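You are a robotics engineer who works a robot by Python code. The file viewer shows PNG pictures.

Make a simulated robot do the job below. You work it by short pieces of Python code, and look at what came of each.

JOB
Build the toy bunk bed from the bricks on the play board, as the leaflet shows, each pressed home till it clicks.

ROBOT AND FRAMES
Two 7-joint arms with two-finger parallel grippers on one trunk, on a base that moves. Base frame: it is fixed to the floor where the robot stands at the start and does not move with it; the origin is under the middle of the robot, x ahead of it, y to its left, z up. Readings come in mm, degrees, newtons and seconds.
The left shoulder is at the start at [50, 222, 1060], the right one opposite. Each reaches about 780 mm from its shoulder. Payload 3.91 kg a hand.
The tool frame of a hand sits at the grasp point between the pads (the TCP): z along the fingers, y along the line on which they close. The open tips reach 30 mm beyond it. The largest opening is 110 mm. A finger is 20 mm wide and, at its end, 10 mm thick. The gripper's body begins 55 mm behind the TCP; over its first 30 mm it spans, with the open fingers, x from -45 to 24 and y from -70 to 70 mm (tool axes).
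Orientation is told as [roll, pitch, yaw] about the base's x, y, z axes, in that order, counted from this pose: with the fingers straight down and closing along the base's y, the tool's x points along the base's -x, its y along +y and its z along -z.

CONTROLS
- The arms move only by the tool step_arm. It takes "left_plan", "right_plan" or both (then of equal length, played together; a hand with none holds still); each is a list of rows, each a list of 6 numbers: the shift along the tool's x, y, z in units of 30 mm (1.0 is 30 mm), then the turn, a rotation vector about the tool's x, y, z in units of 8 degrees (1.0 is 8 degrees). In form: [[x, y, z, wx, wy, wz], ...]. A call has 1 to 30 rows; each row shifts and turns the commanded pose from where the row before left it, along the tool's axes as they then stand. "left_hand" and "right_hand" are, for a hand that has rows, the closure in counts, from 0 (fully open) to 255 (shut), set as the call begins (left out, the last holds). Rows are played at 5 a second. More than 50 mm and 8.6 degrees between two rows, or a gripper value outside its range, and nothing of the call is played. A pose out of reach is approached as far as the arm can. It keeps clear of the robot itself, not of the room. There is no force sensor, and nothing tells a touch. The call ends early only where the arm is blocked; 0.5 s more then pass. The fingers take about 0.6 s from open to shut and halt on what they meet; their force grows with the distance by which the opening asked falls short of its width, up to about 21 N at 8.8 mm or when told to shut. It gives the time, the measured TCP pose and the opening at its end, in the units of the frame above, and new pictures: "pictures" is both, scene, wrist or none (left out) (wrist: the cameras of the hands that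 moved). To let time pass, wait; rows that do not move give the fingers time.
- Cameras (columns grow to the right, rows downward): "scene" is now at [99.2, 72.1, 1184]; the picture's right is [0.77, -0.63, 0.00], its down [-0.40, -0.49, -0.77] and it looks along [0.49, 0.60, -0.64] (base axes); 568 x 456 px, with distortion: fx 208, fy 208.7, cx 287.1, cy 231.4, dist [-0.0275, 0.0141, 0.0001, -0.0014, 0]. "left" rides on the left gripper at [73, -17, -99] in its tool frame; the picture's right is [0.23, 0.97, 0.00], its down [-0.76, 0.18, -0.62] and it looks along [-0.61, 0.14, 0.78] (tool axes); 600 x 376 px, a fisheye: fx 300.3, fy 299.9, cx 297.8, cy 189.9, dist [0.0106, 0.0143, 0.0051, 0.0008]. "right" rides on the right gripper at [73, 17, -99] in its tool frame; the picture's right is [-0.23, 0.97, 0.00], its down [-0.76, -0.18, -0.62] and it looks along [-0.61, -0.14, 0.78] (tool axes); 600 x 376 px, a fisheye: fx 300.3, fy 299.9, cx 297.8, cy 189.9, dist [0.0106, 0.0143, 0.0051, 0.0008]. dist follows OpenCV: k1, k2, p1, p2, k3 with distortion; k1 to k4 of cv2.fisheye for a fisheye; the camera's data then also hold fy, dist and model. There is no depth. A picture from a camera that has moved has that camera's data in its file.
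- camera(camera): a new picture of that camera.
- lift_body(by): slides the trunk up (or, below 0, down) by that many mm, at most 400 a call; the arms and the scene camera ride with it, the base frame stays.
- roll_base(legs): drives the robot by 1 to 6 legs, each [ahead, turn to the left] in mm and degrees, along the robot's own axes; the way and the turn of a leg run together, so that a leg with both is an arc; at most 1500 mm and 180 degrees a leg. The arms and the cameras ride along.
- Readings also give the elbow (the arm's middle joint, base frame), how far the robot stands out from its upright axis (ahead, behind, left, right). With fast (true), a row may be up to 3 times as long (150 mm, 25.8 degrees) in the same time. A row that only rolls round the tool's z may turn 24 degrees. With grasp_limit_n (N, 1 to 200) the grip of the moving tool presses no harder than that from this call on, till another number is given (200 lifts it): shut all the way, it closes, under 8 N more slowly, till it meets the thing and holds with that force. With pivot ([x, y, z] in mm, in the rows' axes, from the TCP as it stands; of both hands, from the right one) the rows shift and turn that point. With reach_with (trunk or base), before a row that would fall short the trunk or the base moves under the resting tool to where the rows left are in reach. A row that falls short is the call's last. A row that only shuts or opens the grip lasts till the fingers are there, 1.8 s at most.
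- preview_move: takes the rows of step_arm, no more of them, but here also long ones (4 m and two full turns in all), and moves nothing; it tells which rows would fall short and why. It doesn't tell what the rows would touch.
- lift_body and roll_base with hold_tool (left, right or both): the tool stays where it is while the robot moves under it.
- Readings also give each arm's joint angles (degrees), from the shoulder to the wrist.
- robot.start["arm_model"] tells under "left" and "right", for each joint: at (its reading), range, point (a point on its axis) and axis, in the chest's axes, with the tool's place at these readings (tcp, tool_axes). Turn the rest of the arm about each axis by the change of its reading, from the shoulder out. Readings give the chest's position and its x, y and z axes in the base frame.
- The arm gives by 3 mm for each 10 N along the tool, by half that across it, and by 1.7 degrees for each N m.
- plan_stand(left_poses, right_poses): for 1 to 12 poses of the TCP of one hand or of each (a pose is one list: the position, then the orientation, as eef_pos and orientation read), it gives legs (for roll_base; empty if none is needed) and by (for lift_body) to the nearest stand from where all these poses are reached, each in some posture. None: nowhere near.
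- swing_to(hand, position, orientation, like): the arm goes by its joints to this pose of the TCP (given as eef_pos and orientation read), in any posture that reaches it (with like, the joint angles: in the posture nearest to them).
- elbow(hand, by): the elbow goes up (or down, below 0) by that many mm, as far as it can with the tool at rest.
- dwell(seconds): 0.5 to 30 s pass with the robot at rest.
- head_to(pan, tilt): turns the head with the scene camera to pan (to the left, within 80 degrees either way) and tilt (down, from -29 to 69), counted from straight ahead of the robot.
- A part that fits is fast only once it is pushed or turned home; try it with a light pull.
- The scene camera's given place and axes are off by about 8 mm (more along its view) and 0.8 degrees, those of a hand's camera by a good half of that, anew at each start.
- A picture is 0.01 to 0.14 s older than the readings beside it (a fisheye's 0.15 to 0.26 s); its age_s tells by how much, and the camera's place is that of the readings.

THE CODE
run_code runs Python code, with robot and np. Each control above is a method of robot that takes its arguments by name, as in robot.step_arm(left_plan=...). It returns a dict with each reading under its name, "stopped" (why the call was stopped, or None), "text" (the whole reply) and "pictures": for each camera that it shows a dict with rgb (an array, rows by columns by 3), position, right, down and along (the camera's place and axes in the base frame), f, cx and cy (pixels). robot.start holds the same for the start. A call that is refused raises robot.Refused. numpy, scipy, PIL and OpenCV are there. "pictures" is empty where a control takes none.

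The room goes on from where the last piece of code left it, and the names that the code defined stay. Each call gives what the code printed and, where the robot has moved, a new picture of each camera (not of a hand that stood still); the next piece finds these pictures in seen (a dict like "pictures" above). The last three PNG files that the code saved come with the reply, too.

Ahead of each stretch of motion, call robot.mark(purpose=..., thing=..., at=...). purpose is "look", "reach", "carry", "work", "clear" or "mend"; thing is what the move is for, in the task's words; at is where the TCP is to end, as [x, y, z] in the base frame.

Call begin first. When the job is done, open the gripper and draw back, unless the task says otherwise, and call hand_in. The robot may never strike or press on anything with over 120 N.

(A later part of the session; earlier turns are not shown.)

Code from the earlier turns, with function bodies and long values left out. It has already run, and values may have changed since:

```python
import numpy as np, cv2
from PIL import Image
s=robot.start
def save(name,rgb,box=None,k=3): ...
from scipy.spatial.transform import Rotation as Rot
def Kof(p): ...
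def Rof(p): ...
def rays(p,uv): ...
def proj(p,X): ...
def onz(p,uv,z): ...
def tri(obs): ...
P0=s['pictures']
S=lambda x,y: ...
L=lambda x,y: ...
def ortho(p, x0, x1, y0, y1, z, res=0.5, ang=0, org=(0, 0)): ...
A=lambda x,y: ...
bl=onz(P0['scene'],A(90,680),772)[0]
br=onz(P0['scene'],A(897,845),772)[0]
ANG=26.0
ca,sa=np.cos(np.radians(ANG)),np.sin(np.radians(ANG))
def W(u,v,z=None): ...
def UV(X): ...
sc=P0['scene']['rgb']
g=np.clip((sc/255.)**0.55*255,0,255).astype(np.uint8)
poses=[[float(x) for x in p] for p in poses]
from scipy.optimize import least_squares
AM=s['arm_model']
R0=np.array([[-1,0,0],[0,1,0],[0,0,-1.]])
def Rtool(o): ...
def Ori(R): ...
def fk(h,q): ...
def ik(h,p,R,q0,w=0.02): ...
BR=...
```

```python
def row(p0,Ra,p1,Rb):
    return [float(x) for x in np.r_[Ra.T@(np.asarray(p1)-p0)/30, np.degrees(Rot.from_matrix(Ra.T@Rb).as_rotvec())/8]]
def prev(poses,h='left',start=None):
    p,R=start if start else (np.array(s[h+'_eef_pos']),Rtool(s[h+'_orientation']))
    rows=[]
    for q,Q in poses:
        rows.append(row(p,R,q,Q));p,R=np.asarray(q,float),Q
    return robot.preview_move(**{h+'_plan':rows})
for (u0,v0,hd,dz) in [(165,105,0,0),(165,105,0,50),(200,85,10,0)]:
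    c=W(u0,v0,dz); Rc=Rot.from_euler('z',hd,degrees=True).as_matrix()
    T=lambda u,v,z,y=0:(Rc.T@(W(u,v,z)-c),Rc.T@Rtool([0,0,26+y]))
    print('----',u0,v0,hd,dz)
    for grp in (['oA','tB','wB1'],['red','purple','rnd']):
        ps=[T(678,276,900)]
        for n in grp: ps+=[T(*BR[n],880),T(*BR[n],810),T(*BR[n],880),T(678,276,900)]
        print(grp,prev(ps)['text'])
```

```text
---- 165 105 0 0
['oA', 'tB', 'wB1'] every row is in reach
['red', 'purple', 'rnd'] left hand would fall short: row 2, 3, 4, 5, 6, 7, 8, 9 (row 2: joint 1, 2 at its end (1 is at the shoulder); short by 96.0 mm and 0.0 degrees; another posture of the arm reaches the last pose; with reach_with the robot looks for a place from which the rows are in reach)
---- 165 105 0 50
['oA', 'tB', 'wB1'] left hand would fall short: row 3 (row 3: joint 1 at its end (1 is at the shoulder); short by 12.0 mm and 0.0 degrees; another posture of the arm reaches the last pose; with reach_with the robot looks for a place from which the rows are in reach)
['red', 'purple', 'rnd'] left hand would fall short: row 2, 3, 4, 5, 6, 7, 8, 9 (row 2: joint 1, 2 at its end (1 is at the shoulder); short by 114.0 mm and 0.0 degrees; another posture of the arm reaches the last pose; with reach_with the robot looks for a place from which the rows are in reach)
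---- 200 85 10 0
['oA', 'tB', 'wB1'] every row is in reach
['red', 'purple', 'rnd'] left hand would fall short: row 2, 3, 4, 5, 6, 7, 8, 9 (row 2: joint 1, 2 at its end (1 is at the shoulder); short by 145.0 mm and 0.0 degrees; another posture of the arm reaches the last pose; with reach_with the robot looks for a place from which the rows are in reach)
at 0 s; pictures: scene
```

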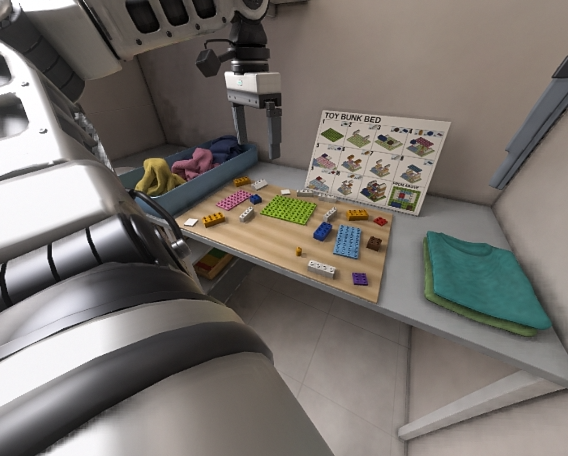

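```python
def ik2(h,p,R,q0,w=0.03,qm=None):
    lo,hi=np.array(AM[h]['range']).T
    def f(q):
        a,b,_=fk(h,q); mg=np.minimum(q-lo,hi-q)
        return np.r_[a-p,200*Rot.from_matrix(b@R.T).as_rotvec(),w*(q-q0),0.1*np.maximum(0,20-mg)]
    r=least_squares(f,np.clip(q0,lo+1,hi-1),bounds=(lo,hi),max_nfev=40)
    q=r.x
    return q,np.linalg.norm(r.fun[:6]),np.minimum(q-lo,hi-q).min()
for (u0,v0,hd,zc) in [(165,105,0,1061),(165,105,0,1130)]:
    c=W(u0,v0,zc); Rc=Rot.from_euler('z',hd,degrees=True).as_matrix()
    T=lambda u,v,z,y=0:(Rc.T@(W(u,v,z)-c),Rc.T@Rtool([0,0,26+y]))
    for seed in ([60,50,-55,110,55,-100,50],):
        qb,e,m=ik2('left',*T(678,276,880),np.array(seed,float))
        print('----',u0,v0,hd,zc,np.round(qb),e,m,UV(fk('left',qb)[2][3]+c))
        for n,(u,v) in BR.items():
            out=[];q=qb
            for z in (880,812):
                q,e,m=ik2('left',*T(u,v,z),q)
                out+= [np.round(q),round(e,1),round(m)]
            print(n,*out,UV(fk('left',q)[2][3]+c).round())
```

```text
---- 165 105 0 1061 [ 61.  76. -55. 109.  86. -99.  57.] 0.012403980786405156 16.488176715848823 [ 505.25  503.57 1028.73]
oA [ 67.  79. -56.  52.  80. -96.  -4.] 0.1 19 [ 57.  78. -58.  50.  86. -85.  -4.] 0.0 30 [ 497.  510. 1027.]
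wBL [ 66.  78. -57.  67.  82. -97.  12.] 0.0 18 [ 57.  77. -60.  65.  84. -86.  12.] 0.0 29 [ 500.  507. 1025.]
tA [ 71.  70. -62.  79.  82. -98.  33.] 0.0 17 [ 63.  69. -64.  78.  81. -88.  32.] 0.0 27 [ 528.  477. 1014.]
wB1 [ 77.  58. -67.  75.  80. -99.  40.] 0.0 16 [ 69.  58. -69.  73.  79. -90.  40.] 0.0 25 [ 563.  427. 1006.]
wB2 [ 80.  46. -71.  70.  79. -99.  48.] 0.0 16 [ 73.  45. -73.  68.  77. -91.  47.] 0.0 24 [ 588.  366. 1003.]
wR [  78.   50.  -72.   96.   83. -100.   70.] 0.0 15 [ 71.  50. -75.  95.  78. -91.  70.] 0.0 24 [ 579.  390. 1000.]
oR [ 82.  33. -74.  76.  80. -99.  67.] 0.0 16 [ 75.  32. -77.  74.  77. -92.  67.] 0.0 23 [599. 299. 999.]
red [ 83.  17. -74.  58.  77. -98.  65.] 0.1 17 [ 77.  17. -77.  57.  75. -91.  64.] 0.0 24 [ 593.  220. 1001.]
pink [ 64. 108. -70. 101.  97. -83.  20.] 0.0 32 [ 60. 106. -79. 100.  95. -71.  20.] 0.0 41 [ 389.  568. 1095.]
b22 [ 59.  98. -61. 105.  93. -88.  34.] 0.0 27 [ 54.  96. -68. 103.  90. -75.  34.] 0.0 40 [ 433.  553. 1074.]
wL [ 64. 111. -69. 128.  96. -82.  44.] 0.0 16 [ 59. 108. -79. 126.  87. -70.  46.] 0.0 18 [ 378.  569. 1102.]
oF [ 78. 134. -83. 132.  95. -83.  24.] 0.1 12 [ 75. 131. -97. 130.  85. -70.  26.] 0.0 14 [ 256.  573. 1104.]
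tB [ 83. 144. -87. 126.  94. -86.   7.] 0.1 3 [  75.  140. -100.  124.   89.  -67.    9.] 0.0 7 [ 209.  559. 1116.]
b24 [  76.   54.  -72.  119.   86. -100.   89.] 0.0 15 [ 69.  54. -77. 118.  77. -92.  88.] 0.0 23 [569. 412. 998.]
lb [ 80.  39. -76. 109.  85. -99.  95.] 0.0 16 [ 73.  39. -81. 108.  77. -92.  94.] 0.0 23 [593. 337. 995.]
brown [ 82.  26. -78.  94.  83. -99.  93.] 0.0 16 [ 76.  26. -82.  93.  77. -92.  92.] 0.0 23 [598. 266. 995.]
rnd [  74.   59.  -71.  144.   90. -100.  109.] 0.1 0 [ 65.  60. -80. 142.  74. -93. 107.] 0.1 2 [553. 438. 994.]
wF [ 80.  40. -78. 137.  89. -99. 123.] 0.1 7 [ 72.  40. -87. 136.  74. -94. 121.] 0.0 8 [591. 343. 989.]
purple [ 82.  22. -81. 119.  87. -99. 122.] 0.0 16 [ 76.  23. -88. 118.  77. -93. 120.] 0.0 22 [596. 251. 992.]
build [ 64.  77. -58. 109.  87. -98.  57.] 0.0 17 [ 57.  76. -63. 108.  81. -87.  56.] 0.0 28 [ 503.  505. 1020.]
---- 165 105 0 1130 [ 48.  75. -53. 108.  79. -89.  56.] 0.015168912907065058 25.65036649536151 [ 500.65  503.64 1076.98]
oA [ 52.  77. -50.  50.  83. -86.  -4.] 0.1 29 [ 45.  72. -51.  43.  85. -78.  -7.] 0.0 37 [ 505.  496. 1064.]
wBL [ 51.  76. -51.  65.  82. -87.  12.] 0.0 28 [ 45.  72. -53.  60.  82. -78.  10.] 0.0 37 [ 505.  496. 1063.]
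tA [ 55.  67. -53.  77.  77. -92.  32.] 0.0 23 [ 49.  64. -55.  73.  75. -82.  30.] 0.0 33 [ 526.  467. 1045.]
wB1 [ 62.  56. -57.  73.  72. -94.  38.] 0.0 21 [ 56.  53. -59.  68.  71. -86.  37.] 0.0 29 [ 556.  414. 1031.]
wB2 [ 67.  43. -61.  68.  70. -95.  46.] 0.0 20 [ 61.  41. -63.  63.  68. -87.  44.] 0.0 28 [ 577.  353. 1025.]
wR [ 63.  48. -64.  95.  73. -97.  68.] 0.0 18 [ 57.  46. -67.  91.  68. -88.  66.] 0.0 27 [ 565.  383. 1018.]
oR [ 69.  31. -67.  74.  70. -96.  65.] 0.0 19 [ 64.  29. -69.  70.  66. -88.  63.] 0.0 27 [ 584.  291. 1018.]
red [ 73.  16. -67.  57.  66. -95.  63.] 0.0 20 [ 68.  13. -69.  51.  64. -87.  60.] 0.0 28 [ 576.  208. 1024.]
pink [ 50. 106. -72. 100.  97. -68.  20.] 0.0 41 [ 46. 100. -79.  96.  95. -57.  21.] 0.0 47 [ 417.  559. 1157.]
b22 [ 46.  96. -61. 103.  91. -74.  34.] 0.0 41 [ 41.  91. -66.  99.  87. -65.  35.] 0.0 45 [ 450.  545. 1127.]
wL [ 48. 109. -71. 126.  88. -66.  46.] 0.0 18 [ 43. 102. -78. 122.  79. -56.  50.] 0.0 22 [ 413.  560. 1164.]
oF [ 57. 130. -89. 130.  90. -57.  27.] 0.1 14 [  55.  120. -101.  125.   79.  -47.   34.] 0.0 19 [ 324.  572. 1202.]
tB [ 59. 139. -97. 124.  95. -54.   9.] 0.1 8 [  58.  129. -108.  120.   87.  -42.   15.] 0.0 18 [ 281.  567. 1215.]
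b24 [ 59.  53. -66. 118.  74. -98.  86.] 0.0 17 [ 53.  51. -70. 113.  65. -89.  84.] 0.0 26 [ 551.  409. 1014.]
lb [ 66.  38. -72. 108.  73. -98.  92.] 0.0 17 [ 60.  37. -76. 104.  66. -90.  90.] 0.0 25 [ 574.  336. 1008.]
brown [ 69.  25. -74.  93.  71. -98.  90.] 0.0 17 [ 63.  24. -77.  89.  66. -90.  88.] 0.0 25 [ 579.  265. 1008.]
rnd [ 54.  58. -68. 142.  71. -98. 105.] 0.1 2 [ 46.  58. -75. 136.  58. -90. 101.] 0.0 8 [ 530.  443. 1012.]
wF [  64.   40.  -79.  136.   72. -100.  119.] 0.1 8 [ 57.  40. -86. 131.  59. -92. 115.] 0.0 13 [ 566.  354. 1000.]
purple [ 68.  22. -81. 118.  72. -99. 118.] 0.0 16 [ 62.  23. -88. 113.  63. -92. 115.] 0.0 23 [ 575.  261. 1000.]
build [ 48.  75. -53. 108.  79. -89.  56.] 0.0 26 [ 42.  72. -57. 104.  73. -80.  55.] 0.0 35 [ 501.  497. 1057.]
at 0 s; pictures: none, as the robot has not moved
```

```python
robot.mark(purpose='look',thing='free room left of the robot',at=[329,457,1071])
r=robot.head_to(pan=80,tilt=20)
save('a.png',r['pictures']['scene']['rgb'],None,2)
print(r['text'])
```

```text
t: 1.3
left_eef_pos: [328.7, 456.6, 1071.4]
left_orientation: [0.1, 0.0, 0.1]
left_width: 110.0
left_joint angles: [8.3, 114.3, 8.8, 97.5, 116.9, -103.0, 10.7]
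left_elbow: [53.6, 494.0, 1187.1]
right_eef_pos: [340.9, 23.2, 1133.9]
right_orientation: [0.0, 0.0, 0.0]
right_width: 109.7
right_joint angles: [121.2, 7.9, -75.9, 84.1, -59.3, 109.1, -94.6]
right_elbow: [303.5, -243.2, 1219.1]
trunk travel left (down, up): [-302.0, 180.0]
robot x, y, heading: [0.5, 1.1, -0.1]
stands out: [385.0, 293.0, 557.0, 306.0]
chest position: [0.0, 0.3, 1060.9]
chest axes: [[1.0, 0.0, 0.0], [0.0, 1.0, 0.0], [0.0, 0.0, 1.0]]
head pan, tilt: [79.9, 20.2]
at 1 s; pictures: scene, a.png
```

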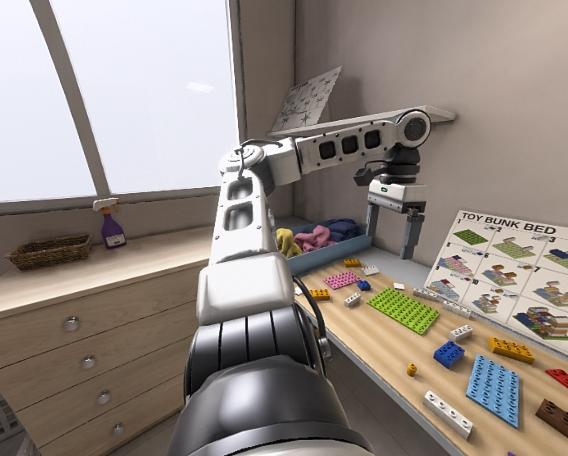

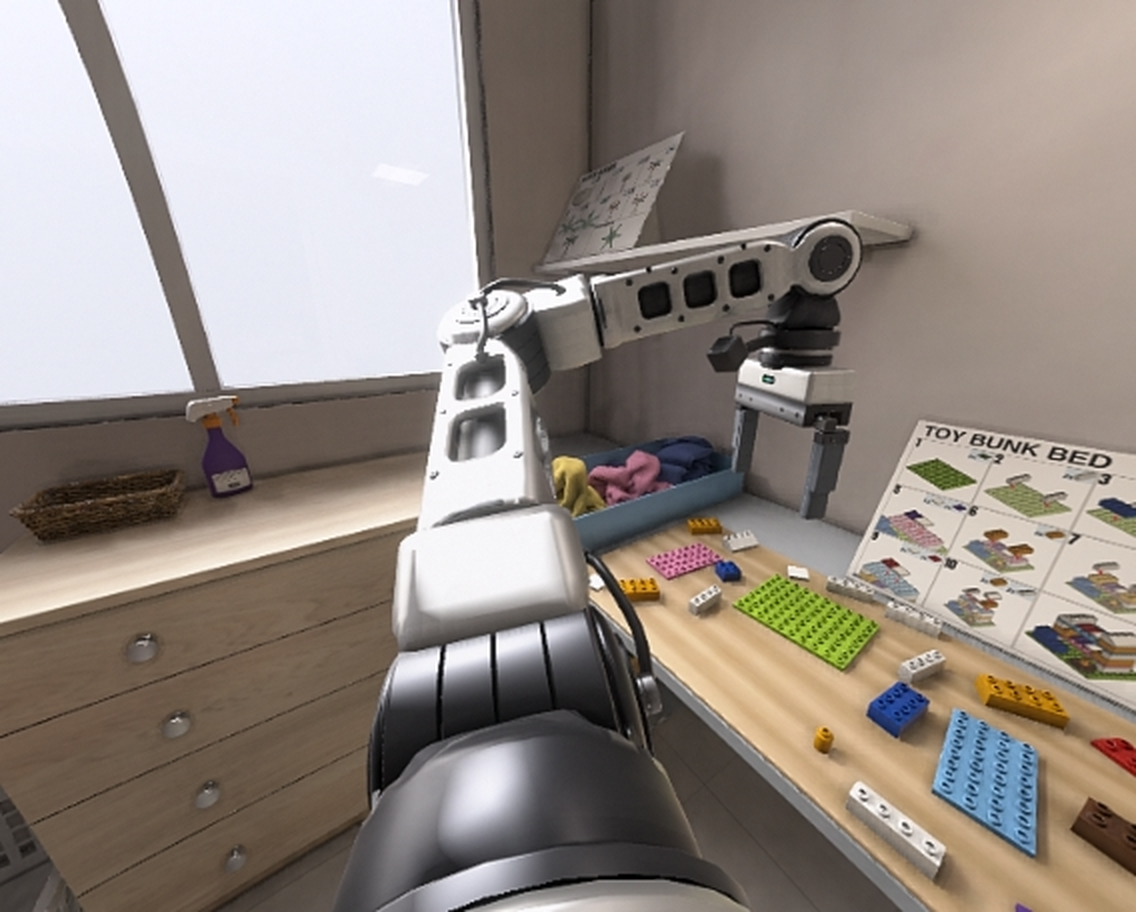

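```python
P1=r['pictures']['scene']
H=lambda x,y:(x/2-.5,y/2-.5)
print('dresser foot',UV(onz(P1,[H(200,905),H(355,825)],0)))
print('jamb foot',UV(onz(P0['right'],[L(603,75),L(760,260),L(540,0),L(505,155),L(355,0)],0)))
def onplane(p,uv,n,d):
    r_=rays(p,uv); t=(d-p['position']@n)/(r_@n); return p['position']+r_*t[:,None]
nu=np.array([ca,sa,0]); nv=np.array([-sa,ca,0])
print('wall foot',UV(onz(P0['scene'],[L(1225,515),L(1090,487),L(680,408)],772)))
print('leaflet TL',tri([(P0['scene'],A(228,105)),(P1,H(920,420)),(P0['right'],L(1500,700))][:2]))
for d in (930,960): print('shelf',UV(onplane(P1,[H(912,238),H(912,224)],nu,d)),UV(onplane(P0['scene'],[A(228,105),A(1129,190)],nu,d)))
for d in (400,450): print('shelf front',UV(onplane(P1,[H(852,211)],nv,d)))
for d in (700,750): print('dresser top',UV(onplane(P1,[H(0,622),H(400,517)],nv,d)))
```

```text
dresser foot [[-255.54  972.2     0.  ]
 [  38.22  931.59    0.  ]]
jamb foot [[ 245.48 -364.18    0.  ]
 [ 662.74 -378.94    0.  ]
 [  84.79 -353.32    0.  ]
 [ 229.57 -581.07    0.  ]
 [-150.92 -570.31    0.  ]]
wall foot [[1024.45 -394.69  772.  ]
 [1033.63 -217.24  772.  ]
 [1044.38  533.34  772.  ]]
leaflet TL (array([ 785.95,  693.31, 1038.32]), [array([ 0.2, -0.4]), array([-0.4,  0.4])])
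shelf [[ 930.    332.24 1325.16]
 [ 930.    336.75 1344.53]] [[ 930.    256.12 1050.15]
 [ 930.   -138.31 1047.65]]
shelf [[ 960.    341.84 1329.03]
 [ 960.    346.51 1349.1 ]] [[ 960.    264.82 1045.19]
 [ 960.   -144.23 1042.59]]
shelf front [[ 868.52  400.   1364.45]]
shelf front [[ 983.93  450.   1386.39]]
dresser top [[-177.31  700.    914.8 ]
 [ 218.1   700.    914.39]]
dresser top [[-198.9   750.    890.93]
 [ 227.67  750.    890.49]]
at 1 s; pictures: none, as the robot has not moved
```

```python
robot.mark(purpose='reach',thing='stand at the play board',at=[427,622,1141])
r=robot.roll_base(legs=[[-70,0],[0,44.5],[235,0],[0,-44.5]])
print(r['stopped'],r['text'])
if not r['stopped']:
    r=robot.lift_body(by=70)
    r=robot.head_to(pan=42,tilt=42)
    print(r['text'])
    save('a.png',r['pictures']['scene']['rgb'],None,2.5)
```

```text
None t: 7.9
left_eef_pos: [422.6, 625.7, 1070.9]
left_orientation: [0.0, 0.0, 0.5]
left_width: 110.0
left_joint angles: [8.4, 114.3, 8.7, 97.5, 116.9, -103.1, 10.7]
left_elbow: [146.7, 660.9, 1187.7]
right_eef_pos: [436.8, 190.1, 1132.1]
right_orientation: [0.0, 0.1, 0.7]
right_width: 109.7
right_joint angles: [121.2, 7.9, -75.9, 84.2, -59.3, 109.1, -94.5]
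right_elbow: [401.2, -74.2, 1218.6]
trunk travel left (down, up): [-302.0, 180.0]
robot x, y, heading: [98.2, 164.8, 0.6]
stands out: [385.0, 293.0, 557.0, 306.0]
chest position: [96.2, 165.7, 1060.3]
chest axes: [[1.0, 0.0089, 0.0001], [-0.0089, 1.0, -0.0001], [-0.0001, 0.0001, 1.0]]
head pan, tilt: [79.9, 20.2]
t: 10.7
left_eef_pos: [422.0, 625.1, 1140.5]
left_orientation: [0.0, 0.0, 0.5]
left_width: 110.0
left_joint angles: [8.5, 114.4, 8.6, 97.5, 116.9, -103.0, 10.7]
left_elbow: [145.6, 657.6, 1257.5]
right_eef_pos: [437.9, 191.2, 1203.0]
right_orientation: [0.0, 0.1, 0.6]
right_width: 109.7
right_joint angles: [121.2, 7.9, -75.8, 84.2, -59.3, 109.2, -94.5]
right_elbow: [401.9, -74.6, 1287.7]
trunk travel left (down, up): [-372.0, 110.0]
robot x, y, heading: [98.2, 164.7, 0.6]
stands out: [385.0, 293.0, 556.0, 306.0]
chest position: [97.3, 165.3, 1129.4]
chest axes: [[1.0, 0.0085, 0.0], [-0.0085, 1.0, 0.0], [0.0, 0.0, 1.0]]
head pan, tilt: [42.1, 42.0]
at 11 s; pictures: scene, right, left, a.png
```

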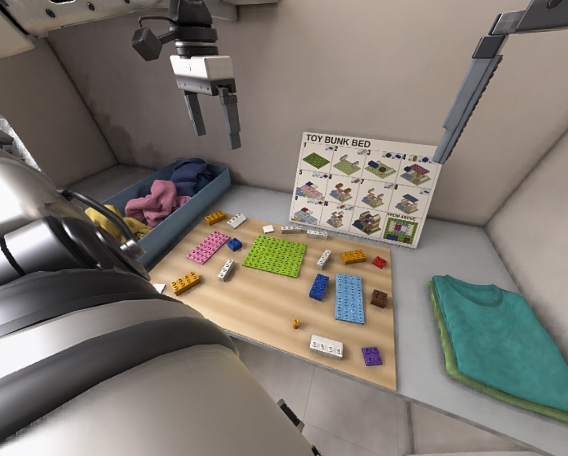

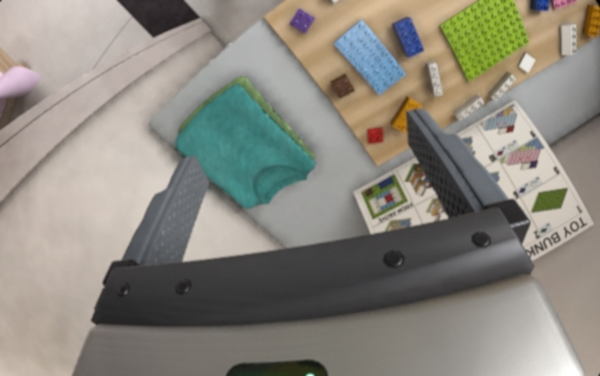

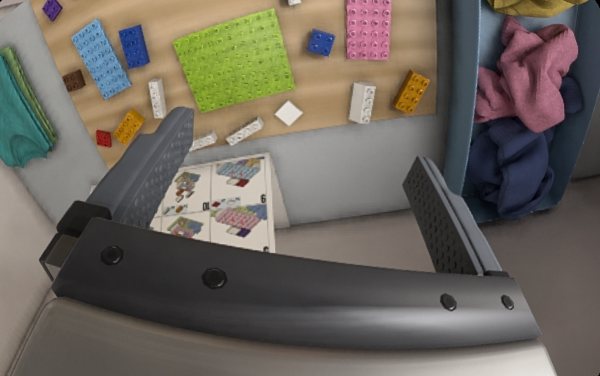

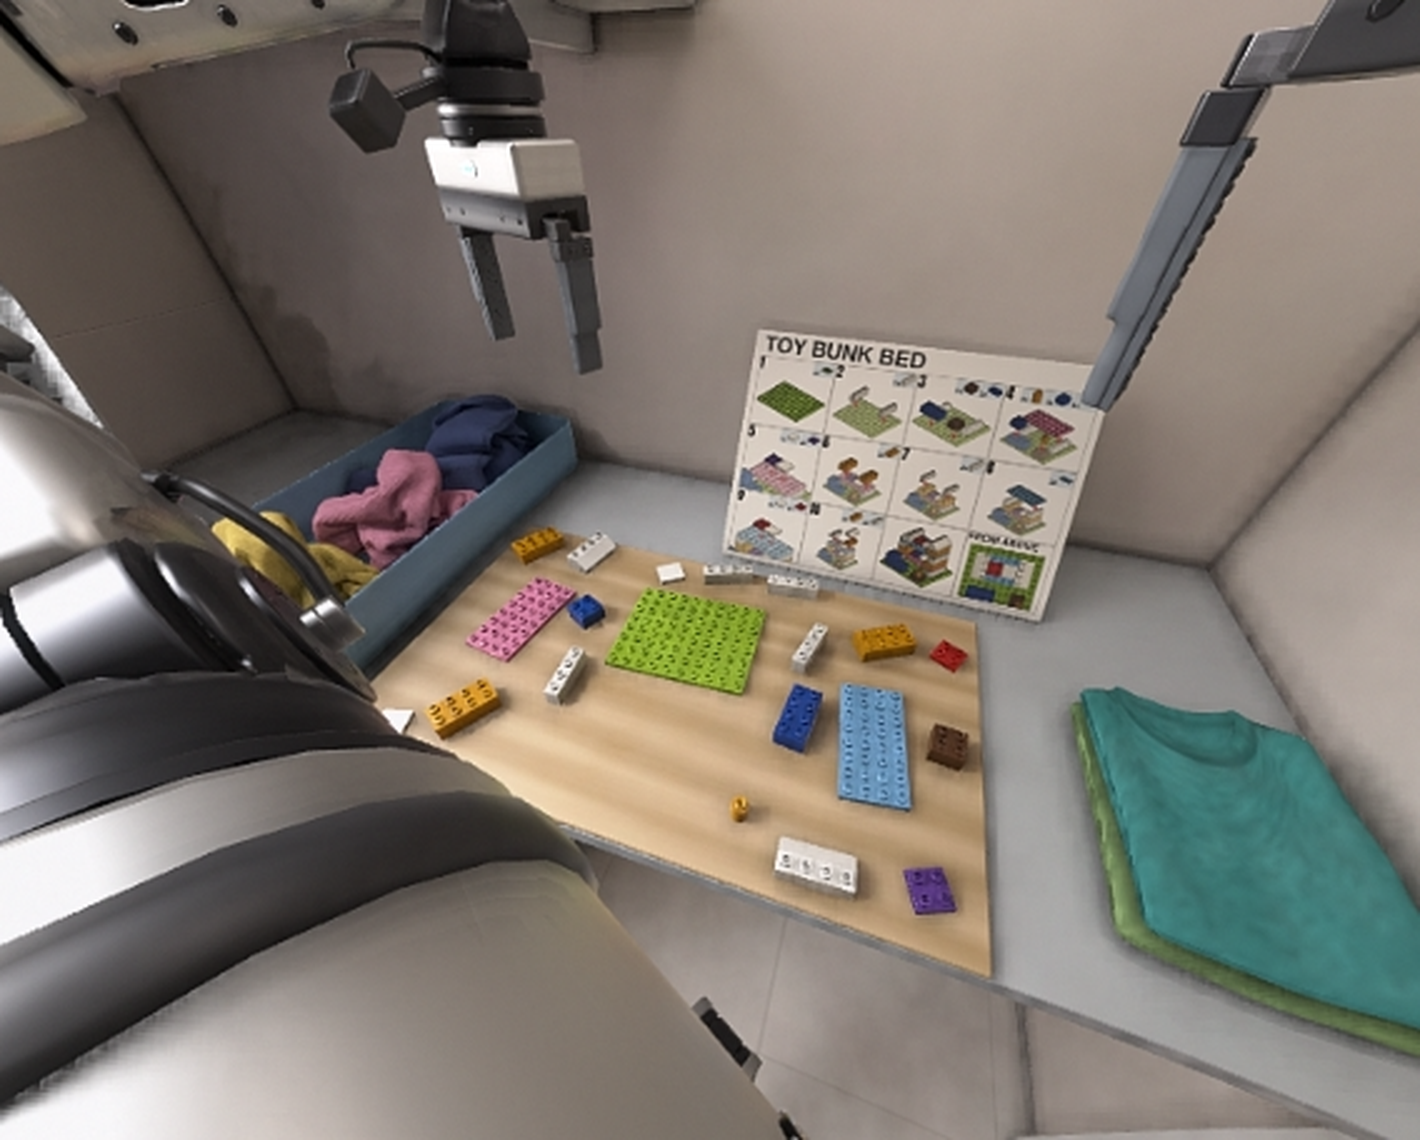

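```python
P2=dict(seen); last=r
LOG=[]
def cam_nom(p,R):
    # nominal left camera for a TCP pose
    Rc=Rtool(s['left_orientation']).T@Rof(P0['left']); 
    M=R@Rc
    return dict(P0['left'],position=np.asarray(p)+R@np.array([73,-17,-99.]),right=M[:,0],down=M[:,1],along=M[:,2])
Z=lambda x,y:(x/2.5-.5,y/2.5-.5)
for n,o in [('TL',[(P0['scene'],A(228,105)),(P1,H(920,420)),(P2['scene'],Z(758,330)),(P2['right'],(593,223))]),('BL',[(P0['scene'],A(90,680)),(P2['scene'],Z(724,555)),(P2['left'],(270,152)),(P2['right'],(513,100))]),('BR',[(P0['scene'],A(897,845)),(P2['scene'],Z(1042,620)),(P2['right'],(354,192))])]:
    X,e=tri(o);print(n,UV(X),e)
def Rt(yaw=0,pitch=0,roll=0): # table-frame yaw, pitch>0: fingers lean forward
    return Rot.from_euler('z',ANG+yaw,degrees=True).as_matrix()@Rot.from_euler('y',-pitch,degrees=True).as_matrix()@Rot.from_euler('x',roll,degrees=True).as_matrix()@R0
LB=W(845,280,775); ex=-nv; ey=np.array([*(nu[:2]*np.sin(np.radians(31))),np.cos(np.radians(31))])
def sim(p,R,name):
    c=cam_nom(p,R); im=P2['left']['rgb'].copy()//2
    for a in np.linspace(0,420,5):
        cv2.polylines(im,[proj(c,[LB+ex*a+ey*t for t in np.linspace(0,305,20)]).astype(np.int32)],False,(255,255,0))
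    for t in (0,90,180,270,305):
        cv2.polylines(im,[proj(c,[LB+ex*a+ey*t for a in np.linspace(0,420,20)]).astype(np.int32)],False,(255,255,0))
    save(name,im,None,1.5)
    nrm=np.cross(ex,ey); print('tip gap',(p+R[:,2]*30-LB)@nrm)
pv=W(850,105,1005);Rv=Rt(-8,46);sim(pv,Rv,'a.png')
c=np.array(last['chest position'])
q,e,m=ik2('left',pv-c,Rv,np.array([65,50,-55,80,75,-80,50.]));print(q,e,m,UV(fk('left',q)[2][3]+c))
q0=np.array(last['left_joint angles'])
for t in np.linspace(0,1,7):
    a,b,pts=fk('left',q0+(q-q0)*t);print(UV(a+c),UV(pts[3]+c),UV(pts[5]+c))
```

```text
TL [ 970.43  268.34 1045.72] [array([-0.1, -0.7]), array([-0.1,  0.5]), array([-0.3, -0.1]), array([-0.8,  0.1])]
BL [852.   282.49 762.43] [array([ 0.9, -0.9]), array([-1.6,  0.8]), array([ 0.3, -0.8]), array([-1.1,  1.1])]
BR [ 822.61 -140.71  784.08] [array([-0.4, -0.4]), array([-1.3,  0.1]), array([-1.9,  0.9])]
tip gap 85.12183845693595
[ 72.41  45.91 -62.88  90.03  39.09 -78.14  56.93] 0.015111711200585172 36.85581242333562 [ 581.36  371.6  1071.67]
[ 655.65  373.9  1140.27] [ 421.43  525.73 1256.58] [ 655.56  373.82 1330.27]
[ 690.43  408.73 1085.66] [ 427.08  545.74 1198.04] [ 673.87  417.17 1274.75]
[ 726.62  407.79 1026.86] [ 446.5   544.48 1141.5 ] [ 696.25  419.26 1214.07]
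[765.51 370.19 979.26] [ 477.21  522.85 1095.39] [ 719.27  380.99 1163.23]
[804.05 301.32 955.86] [ 514.3   483.75 1066.37] [ 735.29  310.31 1132.75]
[835.41 209.81 964.19] [ 551.31  431.59 1058.29] [ 735.7   219.94 1125.61]
[ 850.  105. 1005.] [ 581.36  371.6  1071.67] [ 714.71  124.08 1137.03]
at 11 s; pictures: a.png
```

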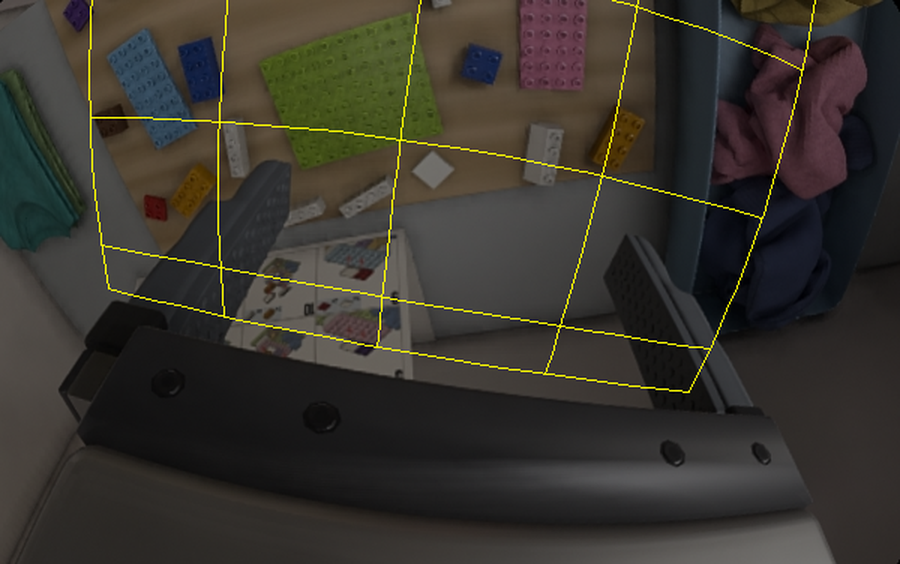

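```python
LB=W(840,280,775); ey=np.array([*(nu[:2]*np.sin(np.radians(25.5))),np.cos(np.radians(25.5))])
pv=W(835,-15,1000);Rv=Rt(-8,46);sim(pv,Rv,'a.png')
q,e,m=ik2('left',pv-c,Rv,np.array([72,35,-63,80,40,-78,57.]));print(q,e,m,UV(fk('left',q)[2][3]+c))
for t in np.linspace(0,1,7):
    a,b,pts=fk('left',q0+(q-q0)*t);print(UV(a+c),UV(pts[3]+c),UV(pts[5]+c))
fl=lambda v:[float(x) for x in v]
robot.mark(purpose='look',thing='leaflet',at=fl(pv))
r=robot.swing_to(hand='left',position=fl(pv),orientation=fl(Ori(Rv)),like=fl(q));last=r
print(r['stopped'],r['text'],pv,Ori(Rv))
V1=robot.camera(camera='left')['pictures']['left']
def leaf(p,a0=-10,a1=440,t0=-10,t1=320,res=0.3):
    aa,tt=np.meshgrid(np.arange(a0,a1,res),np.arange(t1,t0,-res))
    X=LB+aa[...,None]*ex+tt[...,None]*ey
    uv=proj(p,X.reshape(-1,3)).reshape(aa.shape+(2,)).astype(np.float32)
    return cv2.remap(p['rgb'],uv[...,0],uv[...,1],cv2.INTER_LANCZOS4)
Image.fromarray(leaf(V1)).save('a.png')
```

```text
tip gap 73.11777176918704
[ 76.09  25.53 -66.42  76.05  32.41 -81.6   62.03] 0.005466761249705434 33.40470815464316 [ 594.12  265.64 1070.72]
[ 655.65  373.9  1140.27] [ 421.43  525.73 1256.58] [ 655.56  373.82 1330.27]
[ 697.17  411.91 1071.86] [ 433.23  546.55 1181.52] [ 684.27  428.1  1260.73]
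[738.47 399.01 995.41] [ 461.9   534.99 1111.24] [ 717.79  422.24 1182.85]
[779.88 335.97 936.2 ] [ 502.17  493.56 1059.05] [ 749.15  358.23 1122.37]
[816.2  235.43 913.27] [ 544.81  428.7  1034.02] [ 764.43  251.7  1095.35]
[838.6  113.69 935.14] [ 578.82  349.43 1039.13] [ 749.99  125.88 1102.76]
[ 835.  -15. 1000.] [ 594.12  265.64 1070.72] [ 699.7     4.07 1132.03]
None t: 14.2
left_eef_pos: [757.3, 350.2, 1000.2]
left_orientation: [-0.1, -46.3, 18.3]
left_width: 110.0
left_joint angles: [73.6, 23.7, -62.6, 75.7, 29.1, -82.6, 60.3]
left_elbow: [417.1, 498.2, 1062.7]
right_eef_pos: [437.9, 191.1, 1203.0]
right_orientation: [0.0, 0.1, 0.6]
right_width: 109.7
right_joint angles: [121.1, 7.9, -75.9, 84.3, -59.4, 109.1, -94.4]
right_elbow: [404.5, -74.3, 1291.7]
trunk travel left (down, up): [-372.0, 110.0]
robot x, y, heading: [98.2, 164.7, 0.6]
stands out: [707.0, 293.0, 400.0, 306.0]
chest position: [96.7, 163.2, 1131.6]
chest axes: [[1.0, 0.0085, 0.0], [-0.0085, 1.0, 0.0001], [0.0, -0.0001, 1.0]]
head pan, tilt: [42.1, 42.0] [ 757.07  352.56 1000.  ] [  0. -46.  18.]
at 14 s; pictures: scene, left, a.png
```

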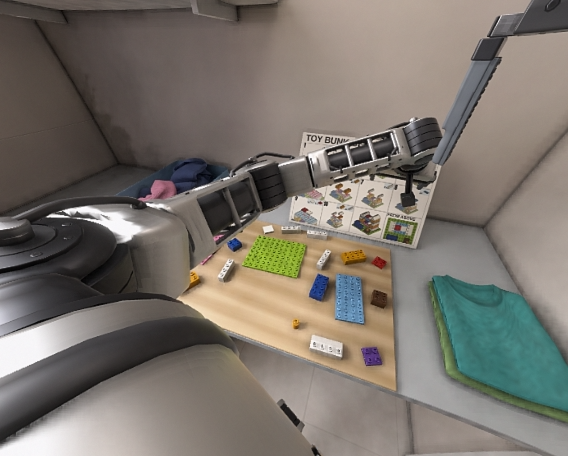

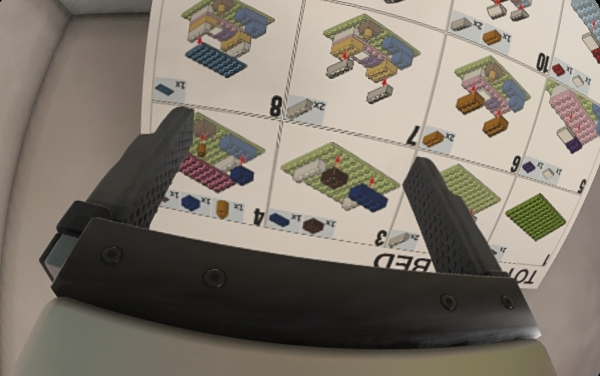

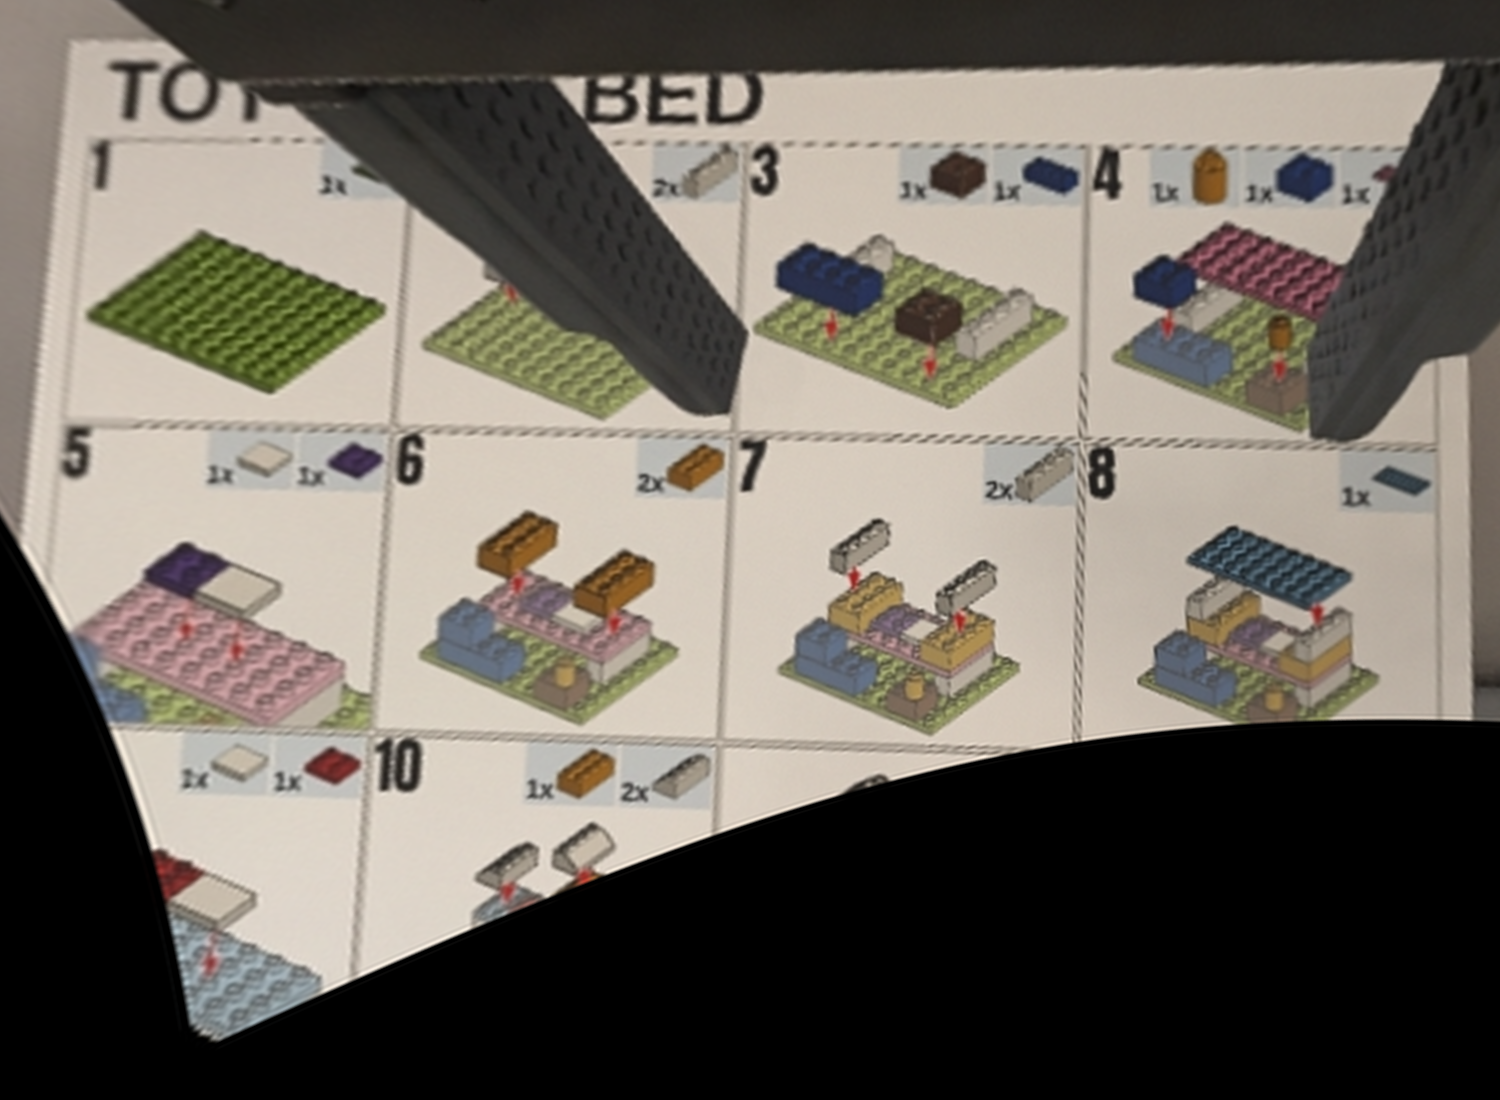

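```python
from scipy.spatial.transform import Slerp
CMD=[pv.copy(),Rv.copy()]
def mkrows(wps,step=40,rstep=7.5,start=None,ease=True):
    # wps: list of (p,R); straight legs, corners slightly rounded by the row sampling
    p0,Ra=start if start else CMD
    ps=[np.array(p0,float)]+[np.array(w[0],float) for w in wps]; Rs=[Ra]+[w[1] for w in wps]
    cost=[0]
    for i in range(len(wps)):
        st=wps[i][2] if len(wps[i])>2 else step
        d=np.linalg.norm(ps[i+1]-ps[i])/st; a=np.degrees(Rot.from_matrix(Rs[i].T@Rs[i+1]).magnitude())/rstep
        cost.append(max(1,int(np.ceil(max(d,a)-1e-6))))
    rows=[];p,R=ps[0],Rs[0]
    for i in range(len(wps)):
        n=cost[i+1]; sl=Slerp([0,1],Rot.from_matrix([Rs[i],Rs[i+1]]))
        for k in range(1,n+1):
            q=ps[i]+(ps[i+1]-ps[i])*k/n; Q=sl(k/n).as_matrix()
            rows.append(row(p,R,q,Q)); p,R=q,Q
    return rows
def go(wps,hand=None,step=40,hold=0,pic=True,check=True,**kw):
    global last
    rows=mkrows(wps,step)+[[0.]*6]*hold if wps else [[0.]*6]*max(hold,1)
    if check and wps and len(rows)<=30:
        t=robot.preview_move(left_plan=rows)['text']
        if 'every row is in reach' not in t: raise RuntimeError(t)
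    if hand is not None: kw['left_hand']=int(round(hand))
    for i in range(0,len(rows),30):
        r=robot.step_arm(left_plan=rows[i:i+30],**kw)
        if r['stopped']: break
    last=r
    if wps: CMD[0],CMD[1]=np.array(wps[-1][0],float),wps[-1][1].copy()
    d=np.array(r['left_eef_pos'])-CMD[0]; dr=np.degrees(Rot.from_matrix(Rtool(r['left_orientation'])@CMD[1].T).as_rotvec())
    print('t',r['t'],'stop',r['stopped'],'cmd',UV(CMD[0]),'err',UV(d),'rot',UV(dr),'w',r['left_width'],'q',r['left_joint angles'],'chest',r['chest position'][2])
    e=dict(cmd=(CMD[0].copy(),CMD[1].copy()),r={k:v for k,v in r.items() if k not in('pictures','text')})
    LOG.append(e)
    if pic: return snap()
def snap():
    p=robot.camera(camera='left')['pictures']['left']
    p['cmd']=(CMD[0].copy(),CMD[1].copy()); p['meas']=(np.array(last['left_eef_pos']),Rtool(last['left_orientation'])); p['w']=last['left_width']; p['q']=last['left_joint angles']
    PICS.append(p); return p
PICS=[]
pv2=W(818,20,905);Rv2=Rt(-6,30);sim(pv2,Rv2,'a.png')
print(robot.preview_move(left_plan=mkrows([(pv2,Rv2)]))['text'])
```

```text
tip gap 51.17370003151577
every row is in reach
at 14 s; pictures: scene, a.png
```

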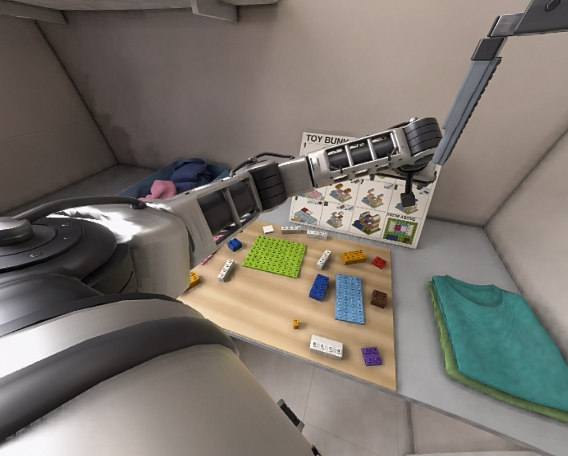

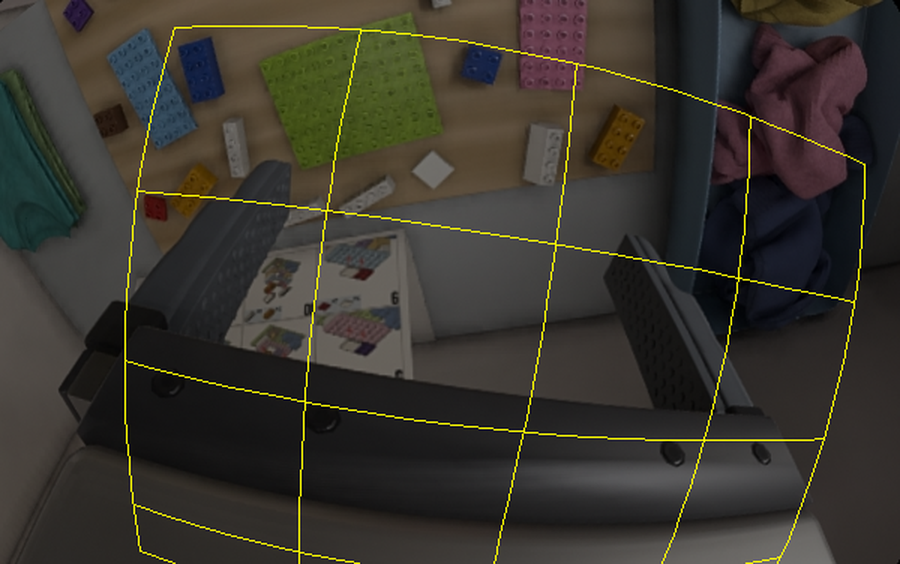

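```python
pv2=W(818,35,905);Rv2=Rt(-5,31)
robot.mark(purpose='look',thing='leaflet, last steps',at=fl(pv2))
V2=go([(pv2,Rv2)])
Image.fromarray(leaf(V2,-10,440,-20,200,0.28)).save('a.png')
Image.fromarray(leaf(V2,205,440,-15,105,0.15)).save('b.png')
Image.fromarray(leaf(V2,-5,225,-15,105,0.15)).save('c.png')
```

```text
t 15.3 stop None cmd [818.  35. 905.] err [ 0.2  -1.26  0.2 ] rot [-0.09 -0.09 -0.05] w 110.0 q [65.4, 28.8, -61.0, 75.5, 38.2, -83.1, 58.9] chest 1133.4
at 15 s; pictures: scene, left, a.png, b.png, c.png
```

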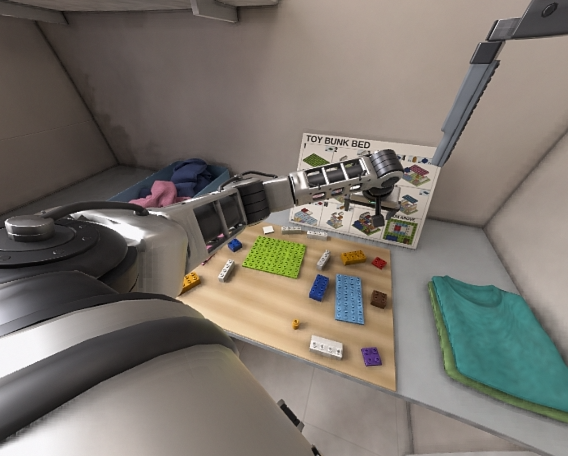

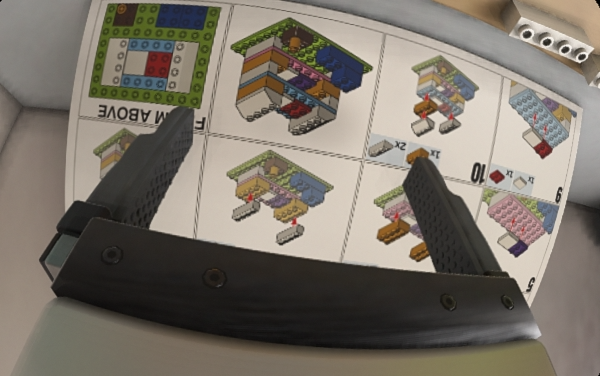

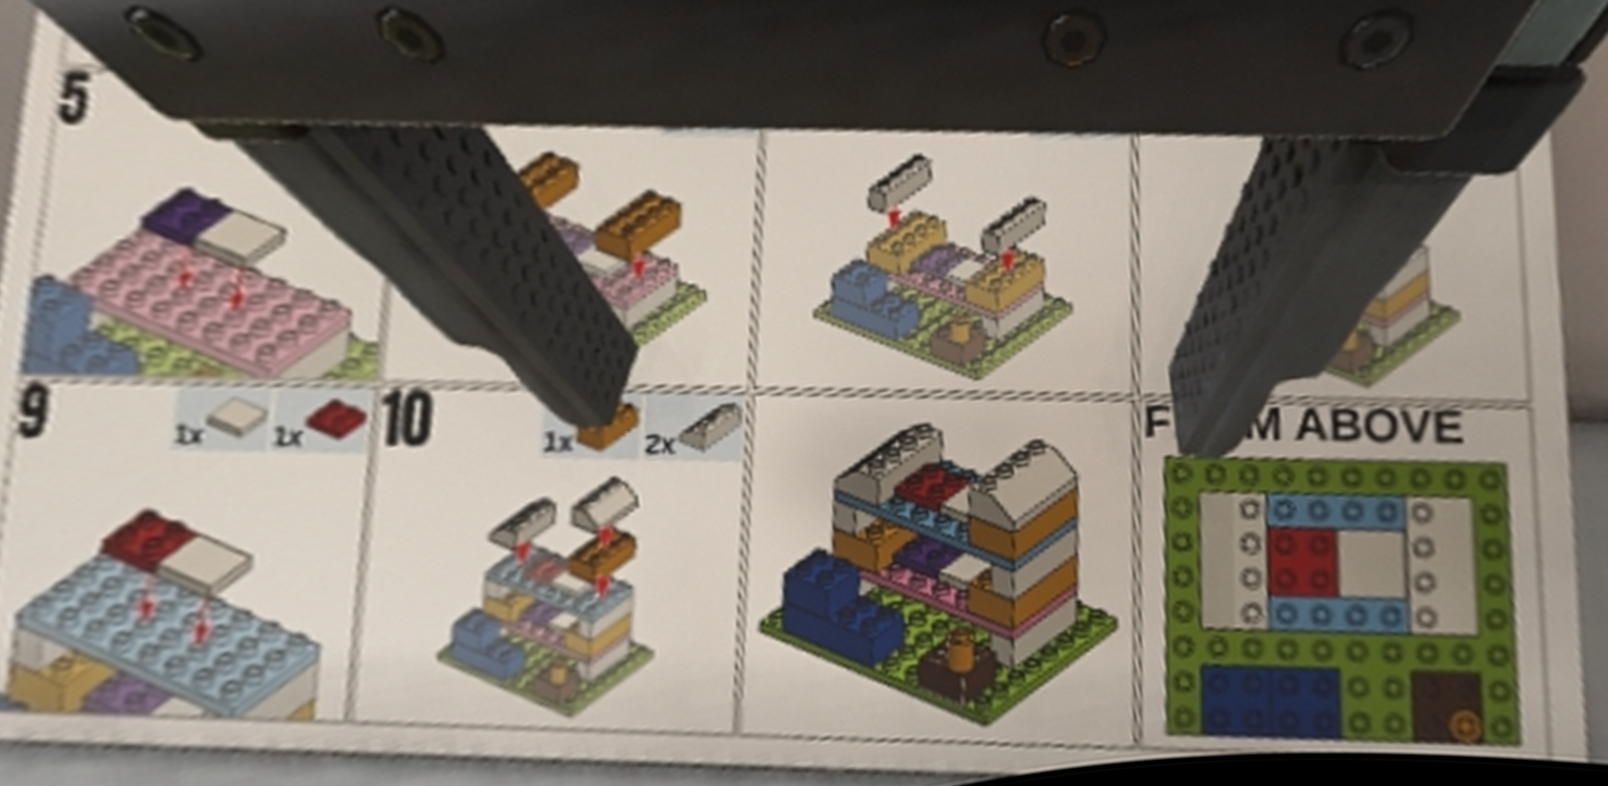

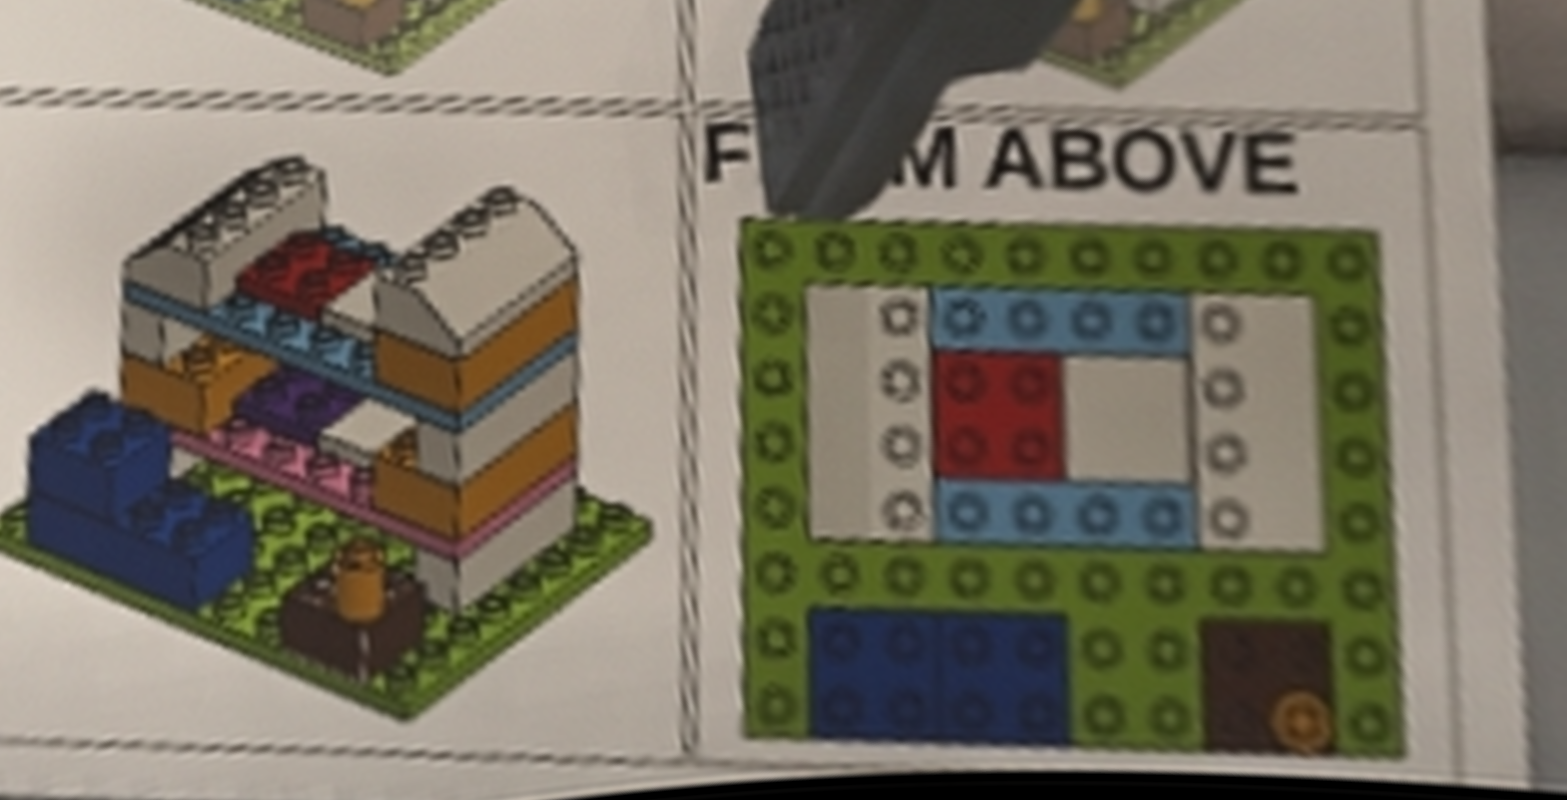

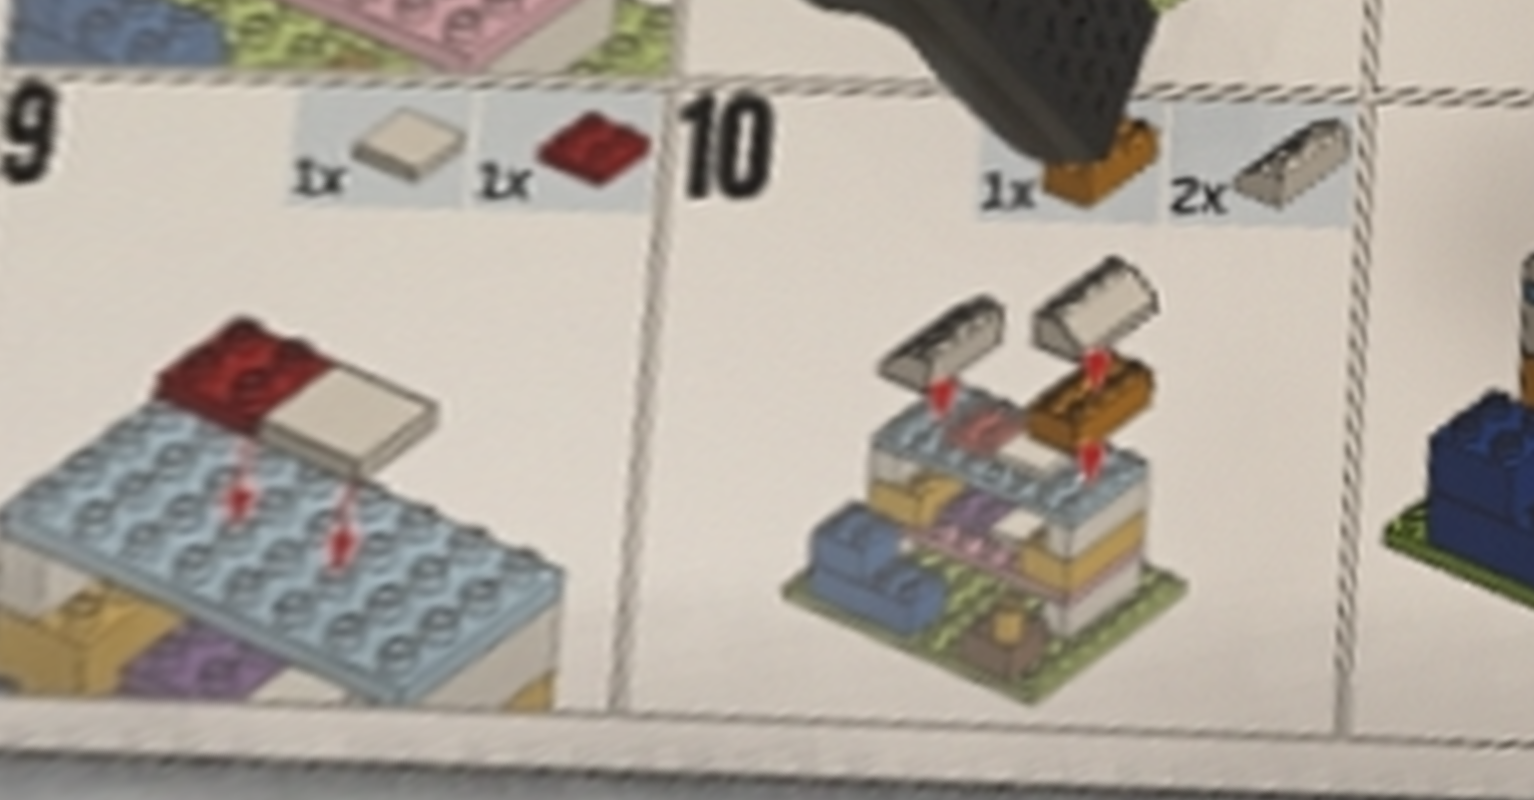

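```python
import time,shutil,os,sys
print(os.cpu_count())
def vpin(p,X,f=1500,w=900,h=700,up=(0,0,1)):
    a=np.asarray(X,float)-p['position'];a/=np.linalg.norm(a)
    rt=np.cross(a,np.asarray(up,float));rt/=np.linalg.norm(rt);dn=np.cross(a,rt)
    xx,yy=np.meshgrid(np.arange(w)-w/2,np.arange(h)-h/2)
    D=a+xx[...,None]/f*rt+yy[...,None]/f*dn
    uv=proj(p,p['position']+100*D.reshape(-1,3)).reshape(h,w,2).astype(np.float32)
    return cv2.remap(p['rgb'],uv[...,0],uv[...,1],cv2.INTER_CUBIC)
Image.fromarray(vpin(V2,W(797,167,790),2200)).save('a.png')
Image.fromarray(np.hstack([vpin(P0['left'],W(507,473,795),3000,700,700,nu),vpin(P0['left'],W(461,85,790),3000,700,700,nu)])).save('b.png')
Image.fromarray(ortho(P2['left'],560,900,-80,620,782,0.45,26)).save('c.png')
```

```text
2
at 15 s; pictures: a.png, b.png, c.png
```

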